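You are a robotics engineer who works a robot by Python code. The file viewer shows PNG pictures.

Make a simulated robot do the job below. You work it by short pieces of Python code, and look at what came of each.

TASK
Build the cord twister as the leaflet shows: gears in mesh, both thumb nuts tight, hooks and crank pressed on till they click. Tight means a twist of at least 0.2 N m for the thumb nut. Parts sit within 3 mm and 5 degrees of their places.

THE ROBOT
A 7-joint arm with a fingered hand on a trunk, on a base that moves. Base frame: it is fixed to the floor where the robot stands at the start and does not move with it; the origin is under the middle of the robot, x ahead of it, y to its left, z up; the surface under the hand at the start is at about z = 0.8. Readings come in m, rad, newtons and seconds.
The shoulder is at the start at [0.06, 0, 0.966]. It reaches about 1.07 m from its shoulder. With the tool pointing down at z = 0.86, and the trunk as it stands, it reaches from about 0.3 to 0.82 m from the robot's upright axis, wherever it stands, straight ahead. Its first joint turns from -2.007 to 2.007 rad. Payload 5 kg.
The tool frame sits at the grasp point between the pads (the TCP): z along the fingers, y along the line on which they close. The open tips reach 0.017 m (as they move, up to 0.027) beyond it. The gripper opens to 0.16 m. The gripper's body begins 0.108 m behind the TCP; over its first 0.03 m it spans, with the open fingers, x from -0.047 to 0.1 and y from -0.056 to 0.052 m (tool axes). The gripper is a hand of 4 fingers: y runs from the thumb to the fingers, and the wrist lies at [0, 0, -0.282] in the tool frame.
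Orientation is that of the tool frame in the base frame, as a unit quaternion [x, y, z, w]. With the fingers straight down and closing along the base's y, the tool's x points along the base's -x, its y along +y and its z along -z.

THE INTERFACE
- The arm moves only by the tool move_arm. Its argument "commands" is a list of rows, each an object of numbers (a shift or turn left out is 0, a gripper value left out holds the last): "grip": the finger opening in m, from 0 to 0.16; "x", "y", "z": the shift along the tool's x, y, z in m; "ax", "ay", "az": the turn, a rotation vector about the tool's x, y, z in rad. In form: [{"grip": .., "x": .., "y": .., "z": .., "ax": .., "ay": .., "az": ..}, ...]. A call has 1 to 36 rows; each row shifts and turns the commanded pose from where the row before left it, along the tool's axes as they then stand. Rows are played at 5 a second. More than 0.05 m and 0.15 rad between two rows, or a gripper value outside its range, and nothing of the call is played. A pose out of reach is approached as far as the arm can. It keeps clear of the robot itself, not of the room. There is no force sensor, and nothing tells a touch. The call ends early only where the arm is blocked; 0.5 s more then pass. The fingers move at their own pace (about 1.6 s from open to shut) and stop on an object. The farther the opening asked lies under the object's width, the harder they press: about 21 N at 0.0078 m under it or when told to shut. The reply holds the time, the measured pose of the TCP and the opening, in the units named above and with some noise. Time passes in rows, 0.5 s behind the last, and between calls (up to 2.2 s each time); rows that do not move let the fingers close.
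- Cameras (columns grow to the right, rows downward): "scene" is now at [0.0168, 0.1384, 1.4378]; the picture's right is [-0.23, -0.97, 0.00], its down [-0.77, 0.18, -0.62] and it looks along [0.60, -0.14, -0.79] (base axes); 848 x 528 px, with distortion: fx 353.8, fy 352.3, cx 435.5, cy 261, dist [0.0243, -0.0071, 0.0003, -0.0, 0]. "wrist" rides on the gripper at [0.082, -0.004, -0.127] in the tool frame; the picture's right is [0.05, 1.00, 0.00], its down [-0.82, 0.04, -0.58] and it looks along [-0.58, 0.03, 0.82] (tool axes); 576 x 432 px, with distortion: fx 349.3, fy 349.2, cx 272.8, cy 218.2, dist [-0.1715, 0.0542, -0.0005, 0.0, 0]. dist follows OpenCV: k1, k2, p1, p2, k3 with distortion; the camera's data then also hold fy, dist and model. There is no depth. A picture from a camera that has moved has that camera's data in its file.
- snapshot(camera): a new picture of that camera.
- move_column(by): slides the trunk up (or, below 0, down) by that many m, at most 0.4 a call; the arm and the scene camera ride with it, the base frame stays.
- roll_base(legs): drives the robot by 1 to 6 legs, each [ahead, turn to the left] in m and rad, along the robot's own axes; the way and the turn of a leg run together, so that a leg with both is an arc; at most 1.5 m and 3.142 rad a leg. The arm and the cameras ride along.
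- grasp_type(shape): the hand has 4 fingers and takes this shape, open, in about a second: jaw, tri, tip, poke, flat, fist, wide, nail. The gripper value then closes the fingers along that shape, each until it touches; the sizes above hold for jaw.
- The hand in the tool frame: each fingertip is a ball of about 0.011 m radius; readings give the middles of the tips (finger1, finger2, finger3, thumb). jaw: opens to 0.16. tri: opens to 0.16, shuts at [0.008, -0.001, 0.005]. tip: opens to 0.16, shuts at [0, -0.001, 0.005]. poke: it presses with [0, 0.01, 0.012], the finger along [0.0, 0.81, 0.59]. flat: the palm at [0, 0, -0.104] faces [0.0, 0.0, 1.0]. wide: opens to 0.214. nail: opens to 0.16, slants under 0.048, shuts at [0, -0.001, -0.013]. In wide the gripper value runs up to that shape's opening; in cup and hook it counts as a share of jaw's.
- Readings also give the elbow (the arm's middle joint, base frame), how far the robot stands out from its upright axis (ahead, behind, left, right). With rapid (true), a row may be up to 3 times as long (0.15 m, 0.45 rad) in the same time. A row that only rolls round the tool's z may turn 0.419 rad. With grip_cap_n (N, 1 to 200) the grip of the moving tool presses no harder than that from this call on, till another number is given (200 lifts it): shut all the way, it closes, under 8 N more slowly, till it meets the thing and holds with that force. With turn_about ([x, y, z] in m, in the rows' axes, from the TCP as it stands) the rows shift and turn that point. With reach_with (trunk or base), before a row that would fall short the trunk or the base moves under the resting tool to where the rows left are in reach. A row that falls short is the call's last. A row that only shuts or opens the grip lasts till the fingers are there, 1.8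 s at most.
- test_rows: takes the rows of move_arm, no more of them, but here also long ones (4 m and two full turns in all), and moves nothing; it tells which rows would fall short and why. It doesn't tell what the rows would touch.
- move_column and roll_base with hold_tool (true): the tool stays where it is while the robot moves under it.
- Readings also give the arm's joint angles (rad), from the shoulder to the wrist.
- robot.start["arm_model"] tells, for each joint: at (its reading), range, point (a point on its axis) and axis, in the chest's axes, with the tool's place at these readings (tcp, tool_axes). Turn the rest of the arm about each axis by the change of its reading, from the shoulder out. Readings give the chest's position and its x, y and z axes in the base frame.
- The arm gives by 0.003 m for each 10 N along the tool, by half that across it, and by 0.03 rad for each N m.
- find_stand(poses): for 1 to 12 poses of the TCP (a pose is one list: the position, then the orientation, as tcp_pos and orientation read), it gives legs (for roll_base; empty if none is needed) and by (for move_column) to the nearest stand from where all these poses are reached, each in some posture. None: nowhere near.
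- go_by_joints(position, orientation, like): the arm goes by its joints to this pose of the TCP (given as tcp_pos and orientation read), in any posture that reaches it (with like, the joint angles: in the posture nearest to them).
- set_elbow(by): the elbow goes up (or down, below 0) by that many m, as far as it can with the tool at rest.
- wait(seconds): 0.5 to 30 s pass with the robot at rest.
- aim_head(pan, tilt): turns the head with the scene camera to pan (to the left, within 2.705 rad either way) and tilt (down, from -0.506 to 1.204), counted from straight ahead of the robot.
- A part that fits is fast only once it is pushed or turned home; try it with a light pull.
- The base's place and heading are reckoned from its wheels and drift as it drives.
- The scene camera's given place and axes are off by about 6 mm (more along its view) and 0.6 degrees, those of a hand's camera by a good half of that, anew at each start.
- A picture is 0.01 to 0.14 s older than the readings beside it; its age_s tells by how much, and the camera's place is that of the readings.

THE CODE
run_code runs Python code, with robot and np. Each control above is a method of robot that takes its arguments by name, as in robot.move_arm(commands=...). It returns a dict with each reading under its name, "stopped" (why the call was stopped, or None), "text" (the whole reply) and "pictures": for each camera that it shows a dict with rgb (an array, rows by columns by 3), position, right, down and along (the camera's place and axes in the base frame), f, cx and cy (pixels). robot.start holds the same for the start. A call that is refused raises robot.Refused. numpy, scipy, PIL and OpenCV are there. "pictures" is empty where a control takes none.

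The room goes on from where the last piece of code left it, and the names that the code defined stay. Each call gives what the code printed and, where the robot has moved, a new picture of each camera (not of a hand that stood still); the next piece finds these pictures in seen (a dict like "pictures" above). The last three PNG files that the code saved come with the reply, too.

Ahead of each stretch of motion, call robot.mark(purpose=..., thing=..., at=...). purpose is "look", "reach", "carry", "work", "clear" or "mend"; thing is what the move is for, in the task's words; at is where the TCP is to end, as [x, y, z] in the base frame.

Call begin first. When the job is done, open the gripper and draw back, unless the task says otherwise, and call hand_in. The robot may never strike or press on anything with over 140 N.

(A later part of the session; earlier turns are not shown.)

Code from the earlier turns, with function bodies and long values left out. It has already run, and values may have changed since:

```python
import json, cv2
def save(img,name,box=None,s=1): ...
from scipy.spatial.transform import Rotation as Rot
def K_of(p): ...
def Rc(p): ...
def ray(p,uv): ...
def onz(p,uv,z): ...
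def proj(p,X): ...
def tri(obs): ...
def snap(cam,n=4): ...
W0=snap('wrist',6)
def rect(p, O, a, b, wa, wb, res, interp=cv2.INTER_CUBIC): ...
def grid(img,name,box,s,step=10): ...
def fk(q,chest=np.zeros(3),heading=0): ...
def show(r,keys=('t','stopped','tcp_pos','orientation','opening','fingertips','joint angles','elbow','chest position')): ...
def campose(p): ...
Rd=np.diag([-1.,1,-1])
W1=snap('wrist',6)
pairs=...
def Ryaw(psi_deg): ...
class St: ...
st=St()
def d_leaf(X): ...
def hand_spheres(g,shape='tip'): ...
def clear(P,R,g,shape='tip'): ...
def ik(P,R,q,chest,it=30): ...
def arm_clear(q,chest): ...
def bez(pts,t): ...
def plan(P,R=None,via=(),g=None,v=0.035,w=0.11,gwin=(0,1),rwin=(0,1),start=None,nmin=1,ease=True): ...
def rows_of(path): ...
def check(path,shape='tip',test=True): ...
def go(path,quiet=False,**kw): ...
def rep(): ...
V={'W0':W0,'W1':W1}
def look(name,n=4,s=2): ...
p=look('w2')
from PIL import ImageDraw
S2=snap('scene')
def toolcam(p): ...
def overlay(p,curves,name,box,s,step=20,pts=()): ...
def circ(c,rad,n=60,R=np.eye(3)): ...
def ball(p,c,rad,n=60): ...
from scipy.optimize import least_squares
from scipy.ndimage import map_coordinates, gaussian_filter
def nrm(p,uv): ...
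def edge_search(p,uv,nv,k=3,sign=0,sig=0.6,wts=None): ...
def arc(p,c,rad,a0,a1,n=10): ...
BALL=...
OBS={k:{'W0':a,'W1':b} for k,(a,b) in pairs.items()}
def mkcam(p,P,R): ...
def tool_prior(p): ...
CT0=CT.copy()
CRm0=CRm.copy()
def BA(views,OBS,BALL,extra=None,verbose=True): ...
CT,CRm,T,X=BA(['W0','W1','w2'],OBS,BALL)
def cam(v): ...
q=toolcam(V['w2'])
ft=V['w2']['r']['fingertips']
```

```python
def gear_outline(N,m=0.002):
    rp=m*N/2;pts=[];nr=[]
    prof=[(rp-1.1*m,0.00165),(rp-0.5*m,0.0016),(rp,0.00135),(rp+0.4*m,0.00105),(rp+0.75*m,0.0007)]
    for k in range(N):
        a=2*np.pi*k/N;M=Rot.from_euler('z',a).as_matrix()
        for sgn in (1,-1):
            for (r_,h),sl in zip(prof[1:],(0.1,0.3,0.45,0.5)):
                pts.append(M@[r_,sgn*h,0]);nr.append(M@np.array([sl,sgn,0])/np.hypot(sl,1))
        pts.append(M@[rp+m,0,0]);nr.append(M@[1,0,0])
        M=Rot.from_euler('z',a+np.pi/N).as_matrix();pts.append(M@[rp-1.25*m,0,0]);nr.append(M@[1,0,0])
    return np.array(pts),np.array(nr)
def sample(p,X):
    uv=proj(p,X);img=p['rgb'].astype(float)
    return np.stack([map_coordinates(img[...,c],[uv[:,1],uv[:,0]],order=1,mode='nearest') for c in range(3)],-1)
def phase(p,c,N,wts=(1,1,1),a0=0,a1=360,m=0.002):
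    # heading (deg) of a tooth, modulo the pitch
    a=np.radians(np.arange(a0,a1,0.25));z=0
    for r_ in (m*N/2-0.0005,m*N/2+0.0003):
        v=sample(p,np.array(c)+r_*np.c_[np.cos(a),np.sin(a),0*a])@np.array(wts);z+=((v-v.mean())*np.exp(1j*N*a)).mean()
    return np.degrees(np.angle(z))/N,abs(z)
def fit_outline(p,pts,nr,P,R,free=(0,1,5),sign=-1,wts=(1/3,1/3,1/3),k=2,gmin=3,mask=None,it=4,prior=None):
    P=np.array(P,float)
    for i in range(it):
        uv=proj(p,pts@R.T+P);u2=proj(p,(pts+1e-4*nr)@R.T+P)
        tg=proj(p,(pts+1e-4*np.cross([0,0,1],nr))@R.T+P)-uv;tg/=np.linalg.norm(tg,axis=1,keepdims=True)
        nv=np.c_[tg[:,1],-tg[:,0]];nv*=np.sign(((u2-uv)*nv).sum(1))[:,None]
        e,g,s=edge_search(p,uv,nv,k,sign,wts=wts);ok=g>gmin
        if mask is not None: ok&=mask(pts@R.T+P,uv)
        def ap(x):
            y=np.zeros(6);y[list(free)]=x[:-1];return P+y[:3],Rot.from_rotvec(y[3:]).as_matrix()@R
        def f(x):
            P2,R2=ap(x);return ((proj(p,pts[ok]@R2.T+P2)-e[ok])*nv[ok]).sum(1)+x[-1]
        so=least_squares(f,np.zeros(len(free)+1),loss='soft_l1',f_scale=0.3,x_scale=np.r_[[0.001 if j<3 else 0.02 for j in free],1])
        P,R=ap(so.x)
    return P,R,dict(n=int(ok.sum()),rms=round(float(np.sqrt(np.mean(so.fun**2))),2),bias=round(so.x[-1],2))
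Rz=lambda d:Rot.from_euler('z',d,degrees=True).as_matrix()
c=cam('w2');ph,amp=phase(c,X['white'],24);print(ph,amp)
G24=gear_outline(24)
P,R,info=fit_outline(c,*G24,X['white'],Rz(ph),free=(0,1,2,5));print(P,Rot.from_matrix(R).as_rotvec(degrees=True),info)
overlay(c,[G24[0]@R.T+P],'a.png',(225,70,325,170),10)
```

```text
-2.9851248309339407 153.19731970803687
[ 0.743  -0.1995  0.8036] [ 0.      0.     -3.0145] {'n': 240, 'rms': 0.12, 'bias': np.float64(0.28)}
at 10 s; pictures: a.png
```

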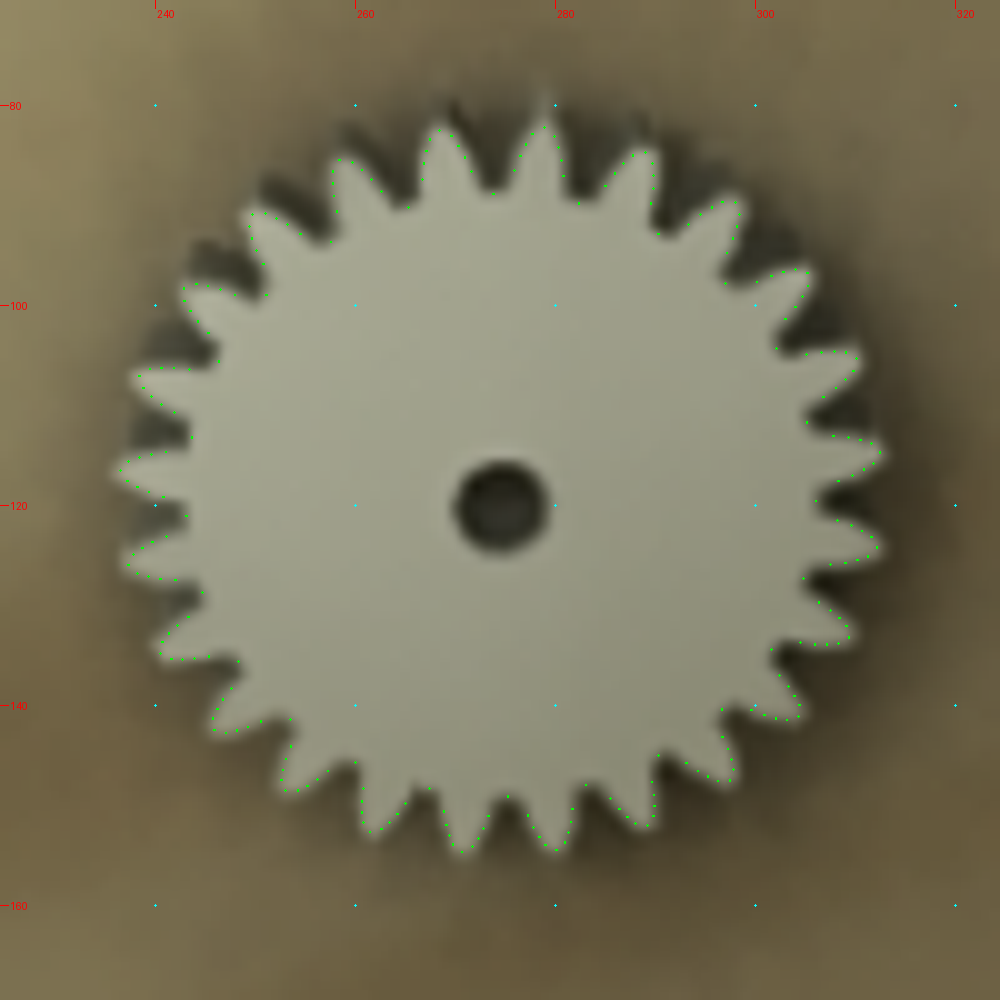

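```python
go(plan([0.7422,-0.1988,0.838],Ryaw(-10.5),g=0.068,v=0.025))
p=look('w3');print(st.r['fingertips'])
grid(p['rgb'],'a.png',(150,100,400,260),5,10)
```

```text
t 11.3 cmd [ 0.7422 -0.1988  0.838 ] err mm [0.  0.4 0.4] rot err [-0.0002 -0.002   0.001 ] open 0.0674 q [0.332, 1.025, 0.093, 1.075, -0.429, 1.229, -1.965] chest [0.0007, 0.0006, 1.114]
[[0.0305, 0.1208, -0.0107], [0.0001, 0.0432, 0.0055], [-0.0301, 0.1207, -0.0111], [0.0, -0.046, 0.0038]]
at 11 s; pictures: scene, wrist, w3.png, a.png
```

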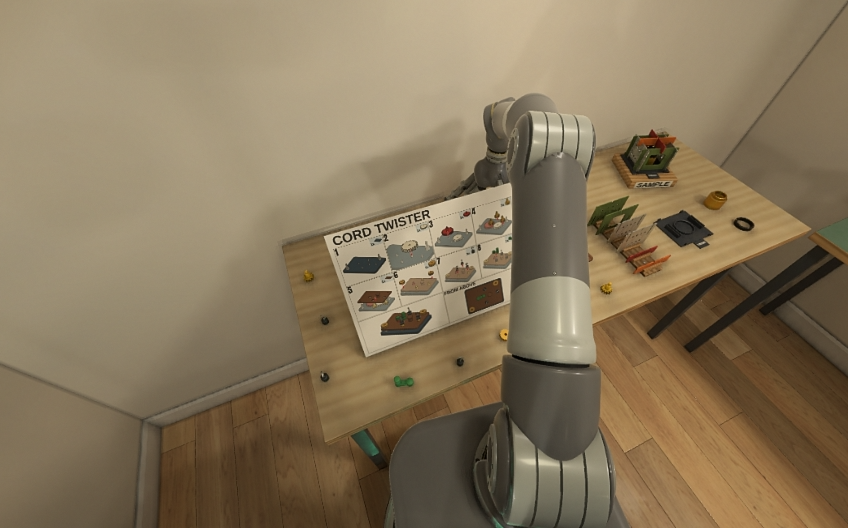

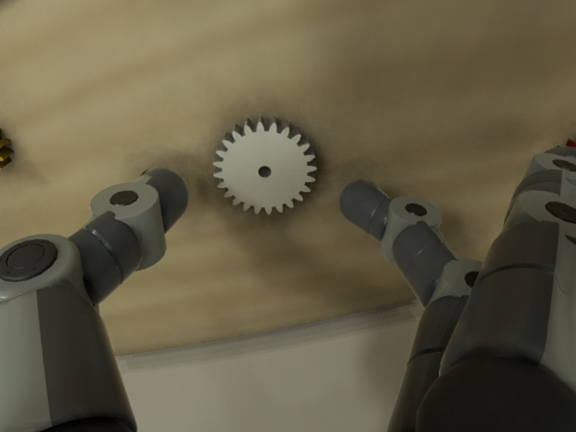

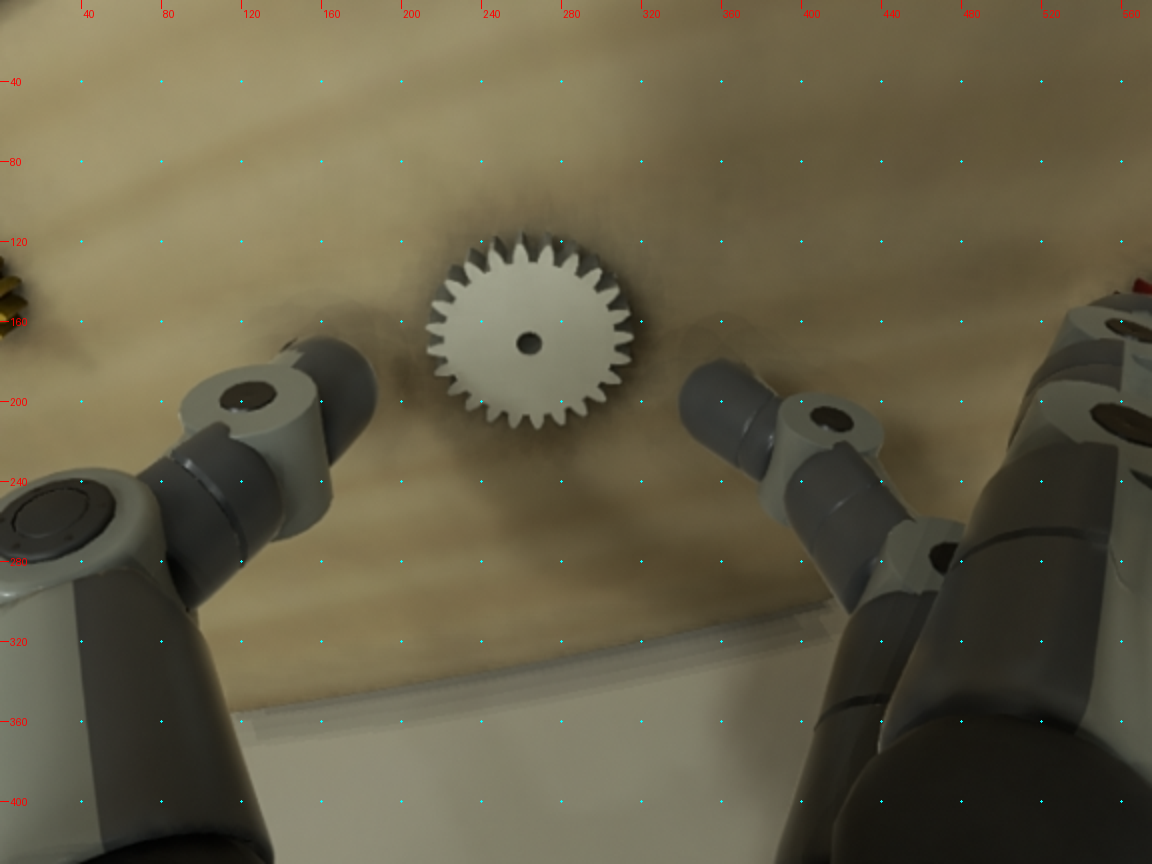

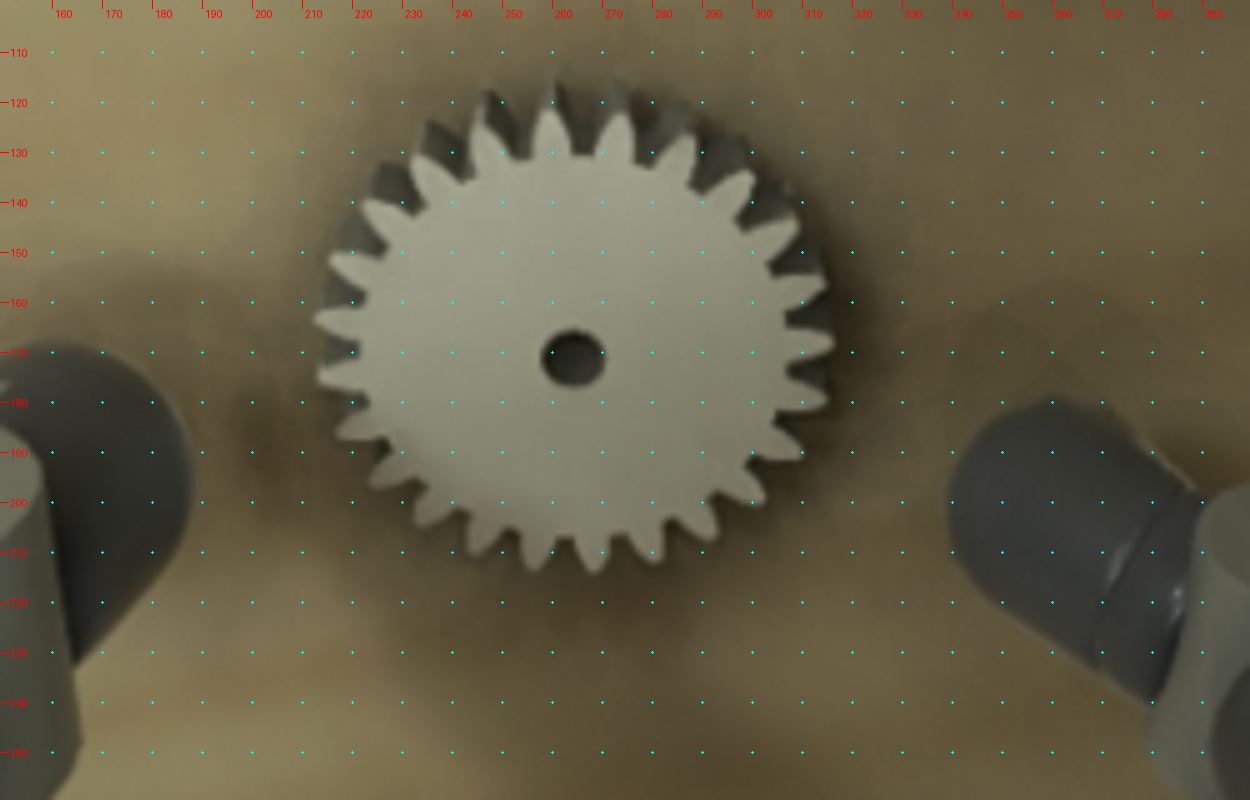

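```python
def addview(v):
    T[v]=tool_prior(V[v]);return cam(v)
addview('w3')
for v in ('W0','W1','w2','w3'):
    c=cam(v);P0=onz(c,OBS['white'].get(v,(264.2,171.2)),0.804)
    P,R,info=fit_outline(c,*G24,P0,Rz(-3),free=(0,1,2,5),k=1.5);print(v,P,Rot.from_matrix(R).as_rotvec(degrees=True),info)
    OBS['white'][v]=tuple(proj(c,P))
    if v in('w2','w3'):
        for j,x_ in enumerate(circ(P,0.024,4,R)): OBS.setdefault('wg%d'%j,{})[v]=tuple(proj(c,x_))
BALL+=[('w3',1,arc(V['w3'],(363,203),24,105,205)),('w3',3,arc(V['w3'],(160,196),28,-10,85))]
CT,CRm,T,X=BA(['W0','W1','w2','w3'],OBS,BALL)
print(X['white'],np.linalg.norm(X['wg0']-X['wg2']),np.linalg.norm(X['wg1']-X['wg3']),[X['wg%d'%j][2] for j in range(4)])
c=cam('w3')
# bottom edge of the near tooth gives the thickness
top=onz(c,(259.3,121.5),X['white'][2]);print(top)
for h in (0.006,0.007,0.008,0.009,0.010): print(h,proj(c,top-[0,0,h]))
print(T['w3'][1].T@(X['white']-T['w3'][0]))
```

```text
W0 [ 0.7448 -0.2021  0.8012] [ 0.      0.     -3.1786] {'n': 240, 'rms': 0.2, 'bias': np.float64(0.15)}
W1 [ 0.7459 -0.2026  0.7968] [ 0.      0.     -3.0515] {'n': 240, 'rms': 0.28, 'bias': np.float64(0.16)}
w2 [ 0.743  -0.1995  0.8036] [ 0.      0.     -3.0186] {'n': 240, 'rms': 0.12, 'bias': np.float64(0.28)}
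w3 [ 0.7424 -0.1994  0.8061] [ 0.      0.     -3.0456] {'n': 240, 'rms': 0.13, 'bias': np.float64(0.31)}
cost 16.569383779481004 n 192 mount d mm [-0.0505  4.3477  1.5777] +- [0.5341 0.5809 0.7795] rot [ 0.0021  0.0032 -0.0021] +- [0.0023 0.0028 0.0031] radii [0.0105 0.0122]
[[-0.3 -0.1  0.  -0.1 -0.1 -1.1]
 [ 0.1 -0.1  0.  -0.3  0.2  1. ]
 [ 0.   0.2  0.1  0.1 -0.  -0.1]
 [ 0.1 -0.  -0.1  0.  -0.   0. ]]
[ 0.7415 -0.1993  0.8083] 0.04658081113307388 0.04712328059733322 [np.float64(0.8092355021813222), np.float64(0.8088672000733367), np.float64(0.8077994319965687), np.float64(0.8088723614313771)]
[ 0.7157 -0.1979  0.8083]
0.006 [259.7462 117.2297]
0.007 [259.8179 116.5442]
0.008 [259.8889 115.8659]
0.009 [259.9592 115.1947]
0.01 [260.0288 114.5305]
[ 0.0008 -0.0009  0.0299]
at 11 s; pictures: none, as the robot has not moved
```

```python
def grip(g,n=1,quiet=False,**kw):
    return go([(st.P,st.R,g)]*n,quiet=quiet,**kw)
robot.mark(purpose='reach',thing='white gear',at=[0.7414,-0.1991,0.8173])
go(plan([0.7414,-0.1991,0.8173],v=0.01,g=0.062))
grip(0.035,grip_cap_n=12);print(st.r['fingertips'])
p=look('w4',s=0)
grid(p['rgb'],'a.png',(150,110,400,270),5,10)
```

```text
t 12.4 cmd [ 0.7414 -0.1991  0.8173] err mm [ 0.  -1.7  1.5] rot err [-0.0004 -0.004   0.001 ] open 0.0604 q [0.335, 1.051, 0.094, 1.077, -0.421, 1.194, -1.953] chest [0.0005, 0.0006, 1.114]
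t 13.5 cmd [ 0.7414 -0.1991  0.8173] err mm [ 0.2 -1.4  1.3] rot err [-0.0024 -0.0038  0.001 ] open 0.0465 q [0.333, 1.051, 0.093, 1.077, -0.422, 1.192, -1.95] chest [0.0006, 0.0006, 1.1139]
[[0.0296, 0.1169, -0.0075], [-0.0004, 0.0321, 0.0052], [-0.03, 0.1168, -0.0081], [0.0005, -0.036, 0.0039]]
at 13 s; pictures: scene, wrist, a.png
```

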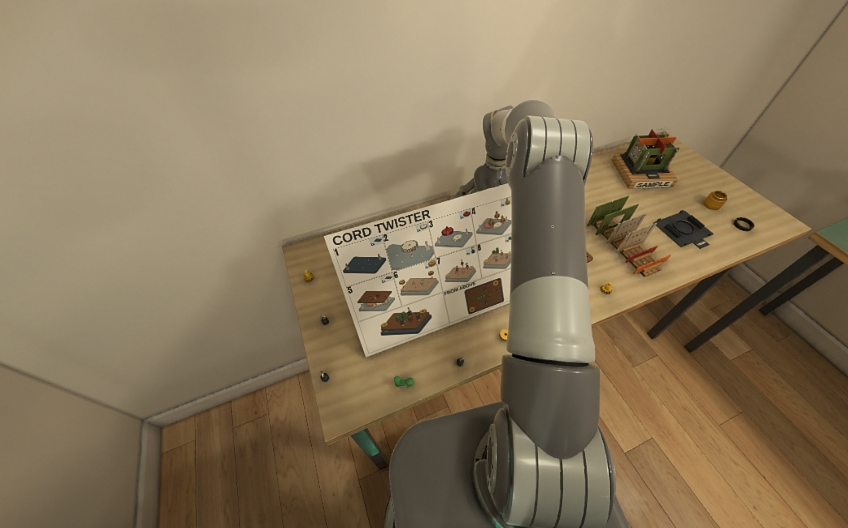

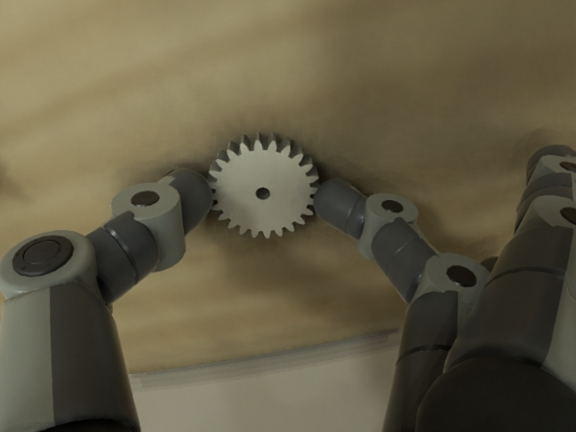

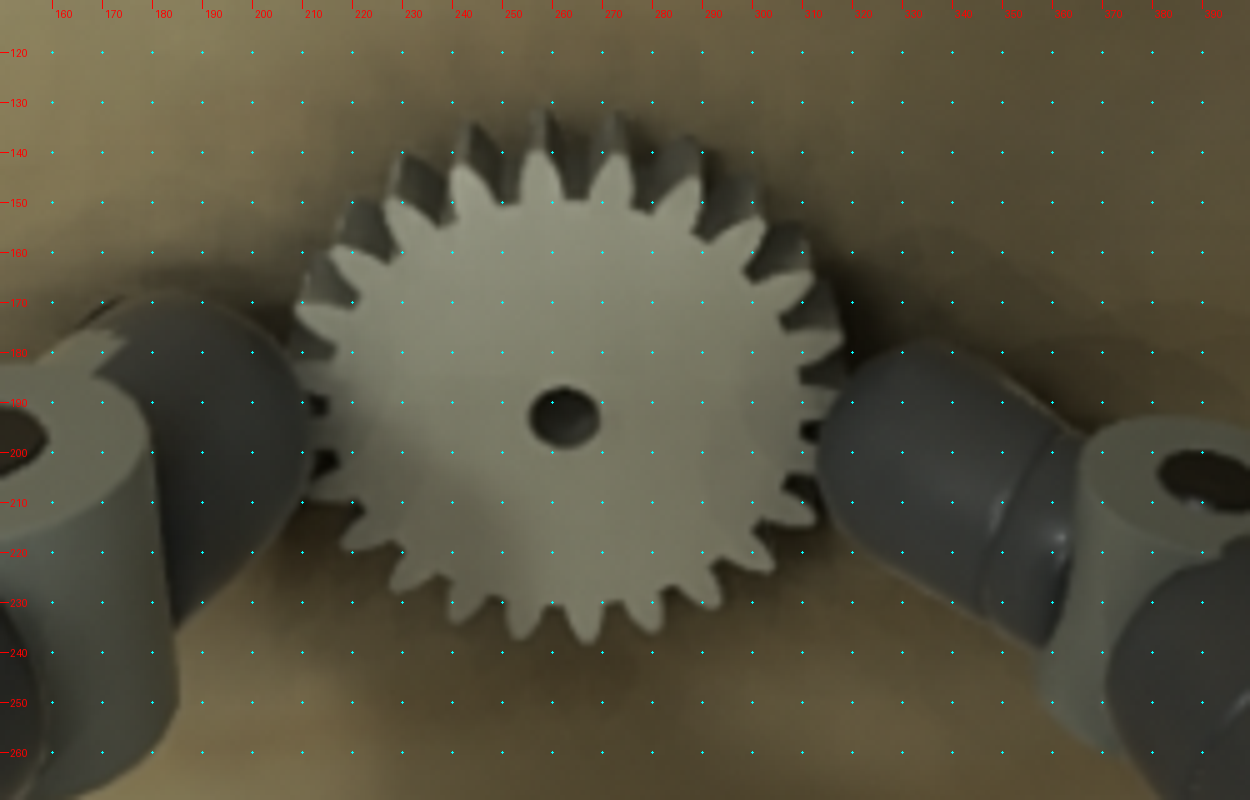

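```python
def fitgear_tool(v,G,uv,z,ph,free=(0,1,2,3,4,5),R0=None,**kw):
    q=toolcam(V[v]);P0=onz(q,uv,z)
    return fit_outline(q,*G,P0,Rz(ph) if R0 is None else R0,free=free,**kw)
G24s=(G24[0]*0.977,G24[1])
msk=lambda X,uv:np.abs(X[:,0])>0.008
Pg,Rg,info=fitgear_tool('w4',G24s,(262.4,193),0.0095,7.5,mask=msk);print(Pg,Rot.from_matrix(Rg).as_rotvec(degrees=True),info)
robot.mark(purpose='carry',thing='white gear',at=[0.681,0.156,0.827])
p1=plan([0.7414,-0.1991,0.835],v=0.009,ease=False)
go(p1);print(st.r['fingertips'])
p=look('w5',s=0)
Pg,Rg,info=fitgear_tool('w5',G24s,(262.4,193),0.0095,7.5,mask=msk);print(Pg,Rot.from_matrix(Rg).as_rotvec(degrees=True),info)
path=plan([0.683,0.156,0.897],Ryaw(-15),via=[(0.74,-0.19,0.92),(0.70,0.0,0.90)],v=0.035)
check(path,test=False)
if st.r['opening']>0.044 and info['rms']<0.4:
    go(path);p=look('w6')
```

```text
[ 0.0011 -0.0013  0.0083] [-0.0253  0.4448  7.9048] {'n': 190, 'rms': 0.15, 'bias': np.float64(0.29)}
t 14.4 cmd [ 0.7414 -0.1991  0.835 ] err mm [ 0.4  0.1 -0.5] rot err [-0.0004 -0.004   0.001 ] open 0.0361 q [0.333, 1.025, 0.094, 1.079, -0.428, 1.22, -1.962] chest [0.0008, 0.0006, 1.1139]
[[0.0301, 0.1174, -0.009], [0.0001, 0.0244, 0.0052], [-0.0296, 0.1169, -0.009], [-0.0002, -0.0289, 0.0027]]
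[ 0.0022 -0.0005  0.0084] [18.0068  2.6224 12.2225] {'n': 41, 'rms': 0.77, 'bias': np.float64(0.19)}
rows 15 min clear leaf,wall,arm,-ikerr [ 0.0478  0.0458  0.0727 -0.    ] q end [-0.17  0.76  0.11  1.41 -0.41  1.14 -1.31] q7 range [-1.96 -1.31]
at 14 s; pictures: scene, wrist
```

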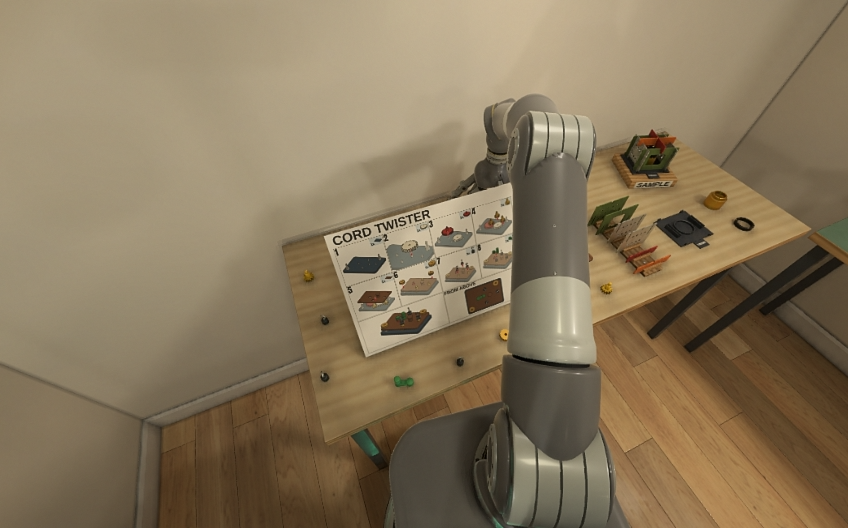

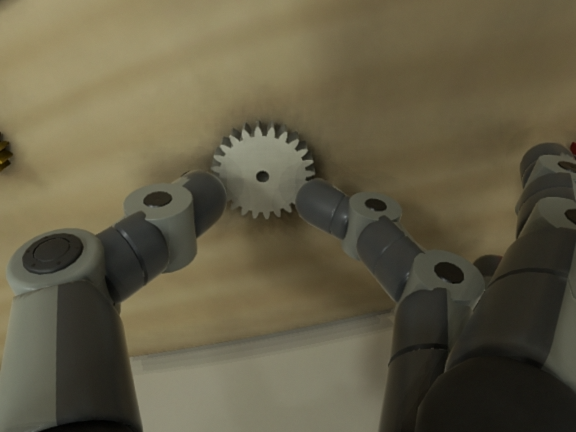

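```python
addview('w5');c=cam('w5');P,R,info=fit_outline(c,*G24s,X['white'],Rz(-3),free=(0,1,2,5),k=2,mask=lambda X_,uv:np.abs(uv[:,0]-262)<35);print(P,Rot.from_matrix(R).as_rotvec(degrees=True),info)
robot.mark(purpose='mend',thing='white gear',at=[0.7414,-0.1991,0.835])
st.r=robot.grasp_type(shape='nail');st.g=0.16
grip(0.058);print(st.r['fingertips'])
p=look('w6',s=0)
grid(p['rgb'],'a.png',(100,100,450,300),4,20)
```

```text
[ 0.7418 -0.2008  0.8086] [ 0.      0.     -3.1723] {'n': 123, 'rms': 0.23, 'bias': np.float64(0.34)}
t 17.9 cmd [ 0.7414 -0.1991  0.835 ] err mm [ 0.4  0.1 -0.7] rot err [-0.0002 -0.002   0.001 ] open 0.0587 q [0.333, 1.026, 0.094, 1.079, -0.428, 1.222, -1.962] chest [0.0008, 0.0006, 1.1139]
[[0.0297, 0.123, -0.0143], [0.0003, 0.0372, -0.0037], [-0.0305, 0.1236, -0.0139], [0.0002, -0.0398, -0.0049]]
at 18 s; pictures: scene, wrist, a.png
```

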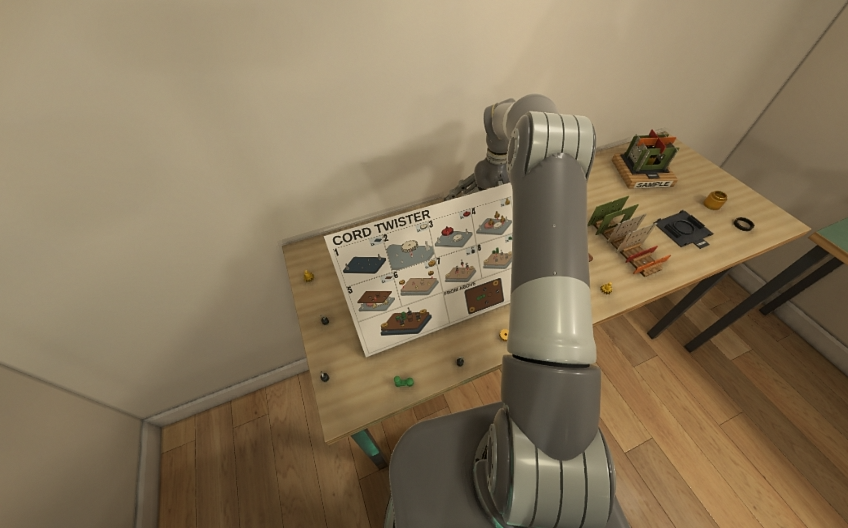

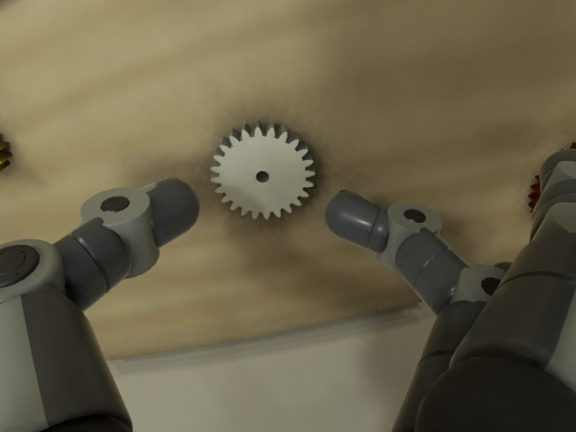

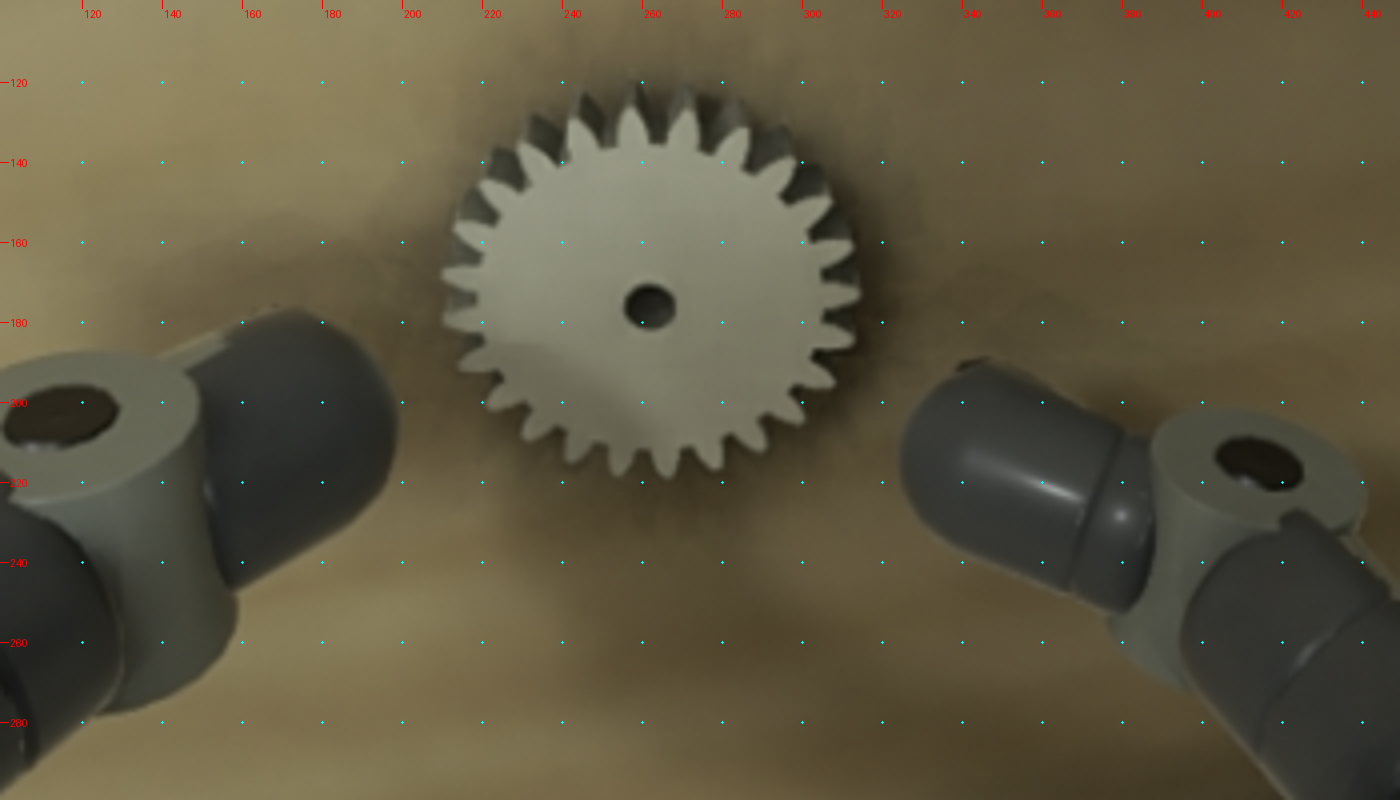

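```python
def gtool(v,uv,z=0.005,R0=None):
    Pg,Rg,info=fitgear_tool(v,G24s,uv,z,7.5,mask=msk,R0=R0);print('gear in tool',Pg*1e3,Rot.from_matrix(Rg).as_rotvec(degrees=True),info);return Pg,Rg
gtool('w6',(262,176),0.026)
robot.mark(purpose='mend',thing='white gear',at=[0.7412,-0.2,0.808])
go(plan([0.7410,-0.2000,0.808],v=0.008));print(st.r['fingertips'])
p=look('w7',s=0)
grid(p['rgb'],'a.png',(100,100,450,300),4,20)
gtool('w7',(262,205),0.0)
```

```text
gear in tool [ 0.3206 -1.8839 25.5006] [0.1691 0.3694 7.7124] {'n': 190, 'rms': 0.12, 'bias': np.float64(0.33)}
t 19.3 cmd [ 0.741 -0.2    0.808] err mm [0.  0.4 0.5] rot err [-0.0022 -0.0018 -0.001 ] open 0.0584 q [0.335, 1.065, 0.094, 1.077, -0.421, 1.176, -1.944] chest [0.0006, 0.0006, 1.114]
[[0.0297, 0.1247, -0.0146], [-0.0001, 0.04, -0.0048], [-0.0302, 0.125, -0.014], [0.0006, -0.0413, -0.0063]]
gear in tool [-0.2353 -0.8241 -1.146 ] [0.0366 0.4329 7.6743] {'n': 190, 'rms': 0.14, 'bias': np.float64(0.32)}
at 19 s; pictures: scene, wrist, a.png
```

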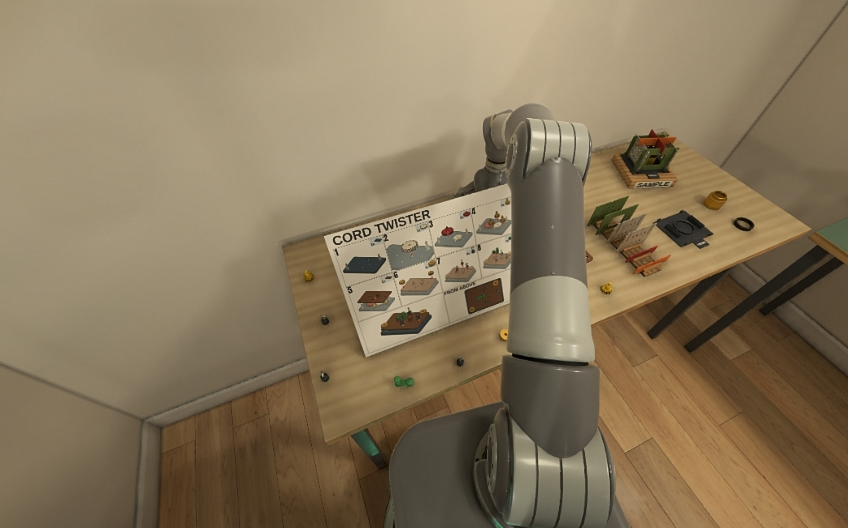

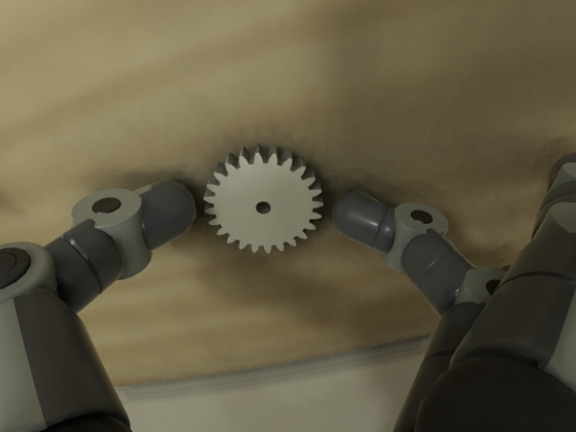

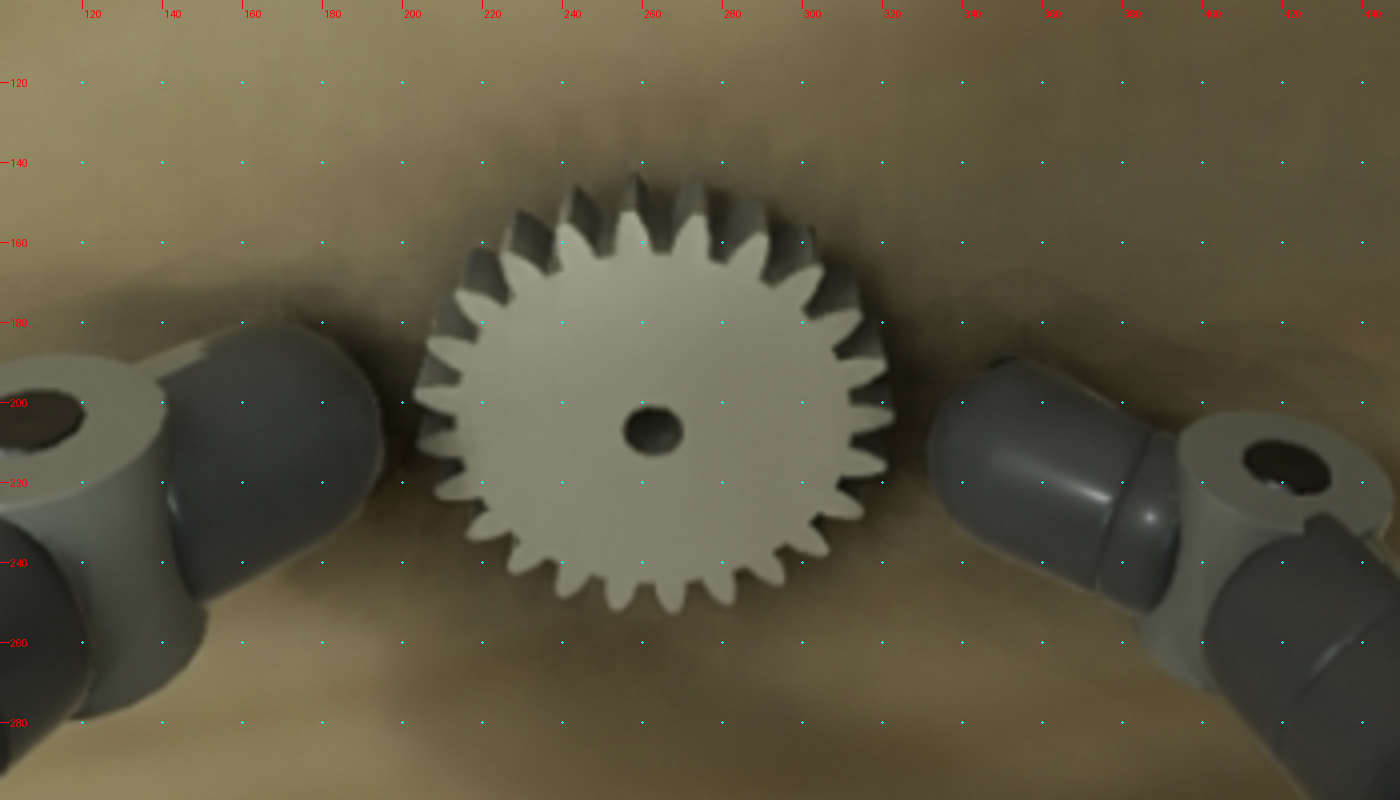

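```python
P=st.P.copy()
go([(P+[0,0,-0.002],st.R,0.058),(P+[0,0,-0.004],st.R,0.0),(P+[0,0,-0.004],st.R,0.0),(P+[0,0,-0.004],st.R,0.0),(P+[0,0,-0.004],st.R,0.0)],grip_cap_n=5);print(st.r['fingertips'])
p=look('w8',s=0)
grid(p['rgb'],'a.png',(100,100,450,300),4,20)
gtool('w8',(262,212),-0.004)
```

```text
t 20.8 cmd [ 0.741 -0.2    0.804] err mm [1.1 0.  1.1] rot err [-0.0022 -0.0018  0.001 ] open 0.0435 q [0.335, 1.07, 0.096, 1.077, -0.419, 1.169, -1.943] chest [0.0007, 0.0006, 1.114]
[[0.0299, 0.1194, -0.0113], [0.0004, 0.0286, -0.0121], [-0.0292, 0.1192, -0.0119], [-0.0002, -0.0358, -0.0128]]
gear in tool [-0.2308 -2.8738 -5.1273] [-0.1938  0.3661  7.3136] {'n': 188, 'rms': 0.14, 'bias': np.float64(0.29)}
at 21 s; pictures: scene, wrist, a.png
```

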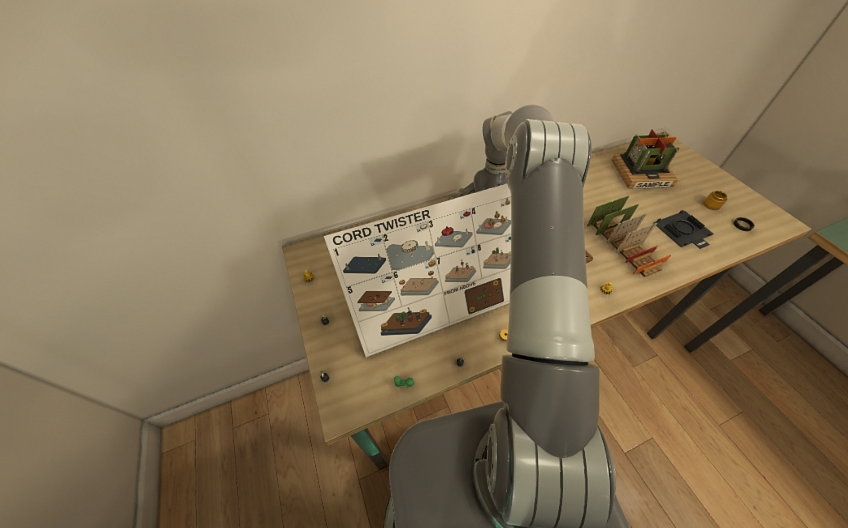

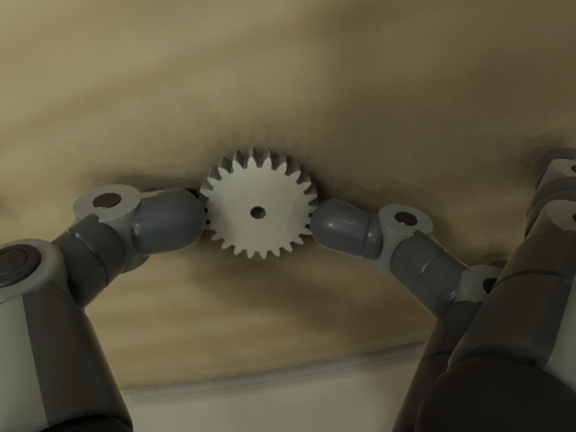

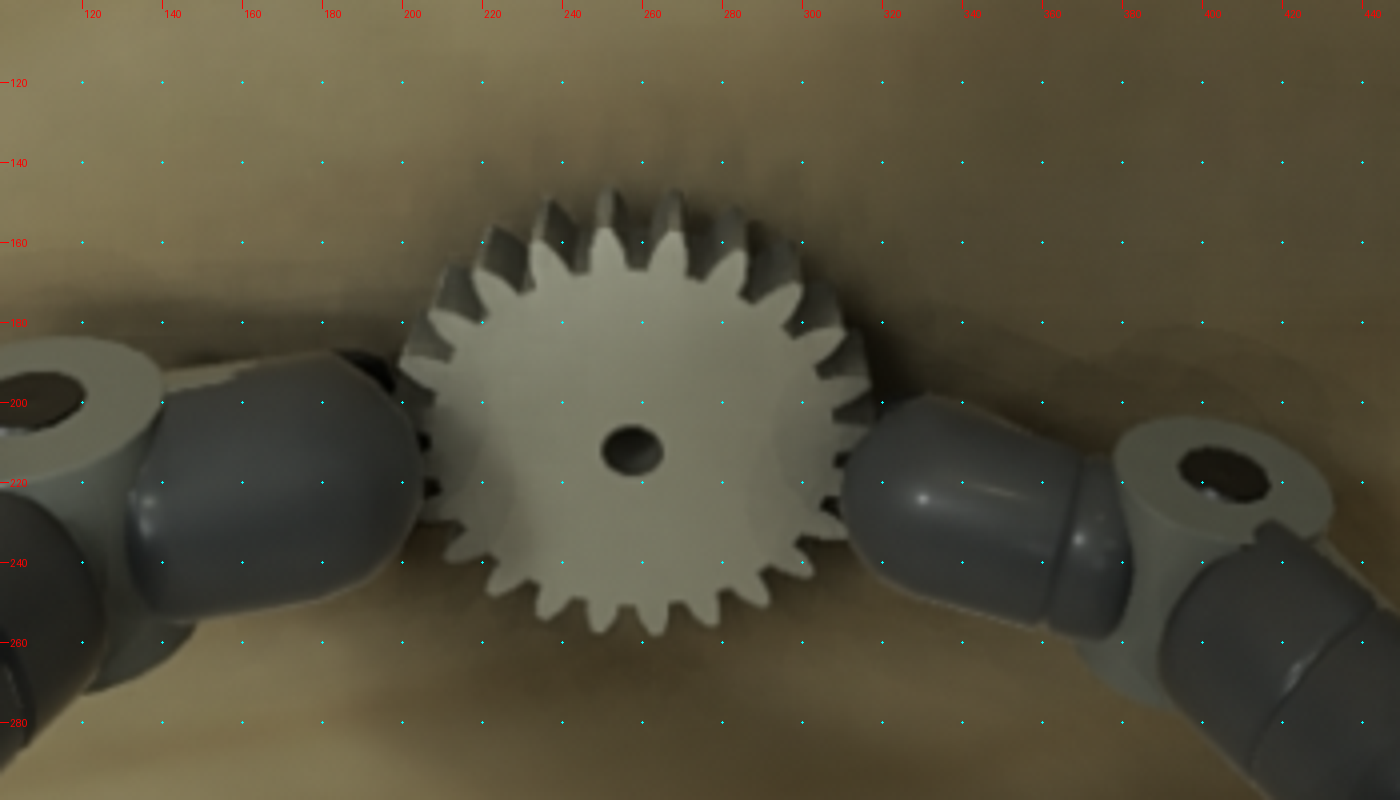

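```python
robot.mark(purpose='carry',thing='white gear',at=[0.681,0.156,0.82])
P=st.P.copy()
go([(P+[0,0,z],st.R,0.0) for z in (0.001,0.002,0.003,0.004,0.006,0.008)]);print(st.r['fingertips'])
p=look('w9',s=0)
grid(p['rgb'],'a.png',(100,100,450,300),4,20)
gtool('w9',(258,208),-0.002)
```

```text
t 22.3 cmd [ 0.741 -0.2    0.812] err mm [ 0.5 -0.2  0.5] rot err [ 0.0018 -0.0022  0.001 ] open 0.0435 q [0.337, 1.058, 0.098, 1.08, -0.421, 1.182, -1.948] chest [0.0008, 0.0006, 1.1139]
[[0.03, 0.1006, 0.0019], [0.0004, 0.0286, -0.0121], [-0.0307, 0.101, 0.0022], [-0.0002, -0.0358, -0.0128]]
gear in tool [ 0.0431 -2.9056 -5.7328] [0.056  0.055  7.2804] {'n': 173, 'rms': 0.36, 'bias': np.float64(0.18)}
at 22 s; pictures: scene, wrist, a.png
```

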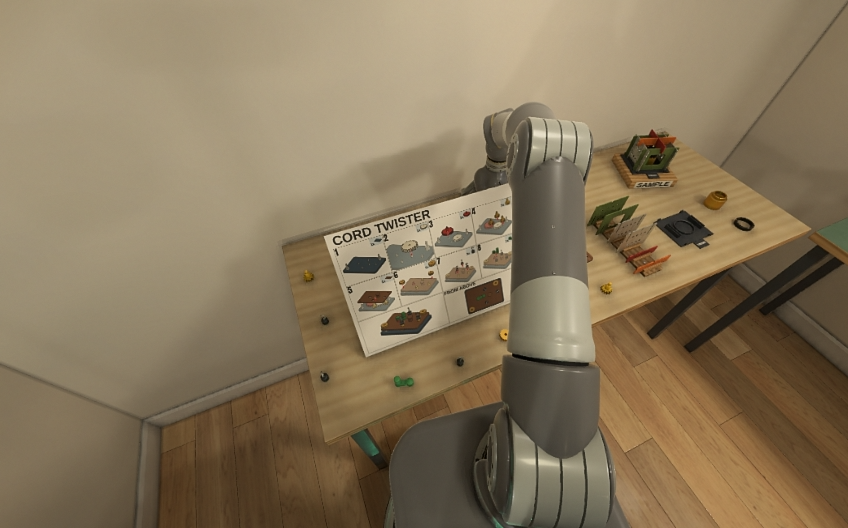

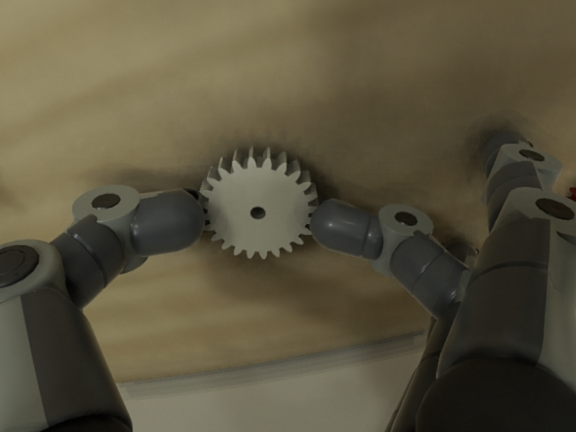

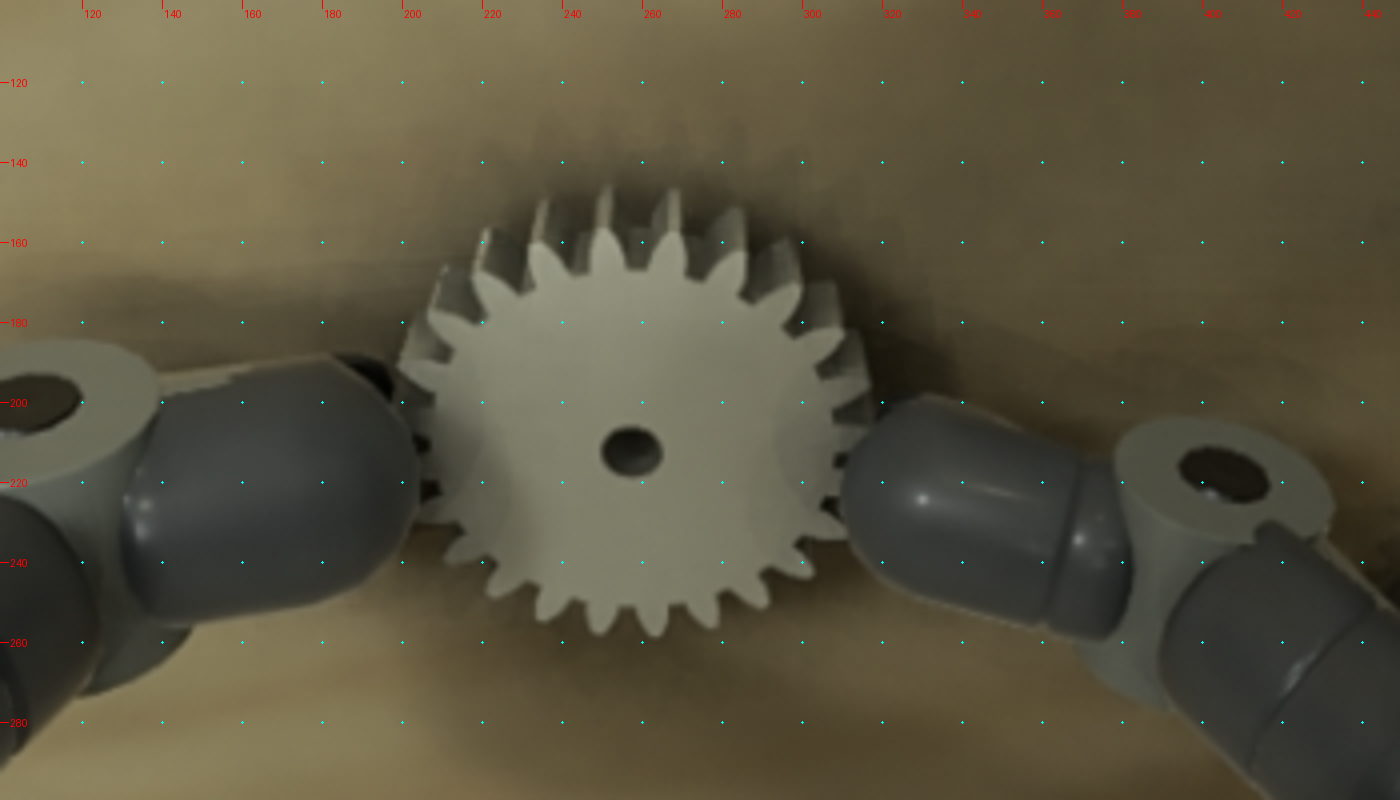

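```python
go(plan([0.740,-0.198,0.86],v=0.009));print(st.r['fingertips'])
p=look('w10',s=0)
grid(p['rgb'],'a.png',(100,100,450,300),4,20)
def hole(v,uv,rad=6.5):
    p=V[v];a=np.linspace(0,2*np.pi,24,endpoint=False);nv=np.c_[np.cos(a),np.sin(a)];c=np.array(uv,float)
    for i in range(3):
        e,g,_=edge_search(p,c+rad*nv,nv,3.5,sign=1);c=np.array(cv2.fitEllipse(e[g>1].astype('f4'))[0])
    return c
for v in ('w8','w9','w10'): print(hole(v,(257.5,212)))
```

```text
t 24.2 cmd [ 0.74  -0.198  0.86 ] err mm [-0.2 -0.4 -1.5] rot err [-0.0004 -0.004   0.001 ] open 0.0433 q [0.335, 0.986, 0.096, 1.087, -0.438, 1.257, -1.976] chest [0.0008, 0.0006, 1.1139]
[[0.0304, 0.0999, 0.0018], [0.0005, 0.029, -0.0111], [-0.0299, 0.0992, 0.002], [0.0, -0.0363, -0.0138]]
[257.6441 212.3228]
[257.4888 212.5915]
[258.8815 212.1181]
at 24 s; pictures: scene, wrist, a.png
```

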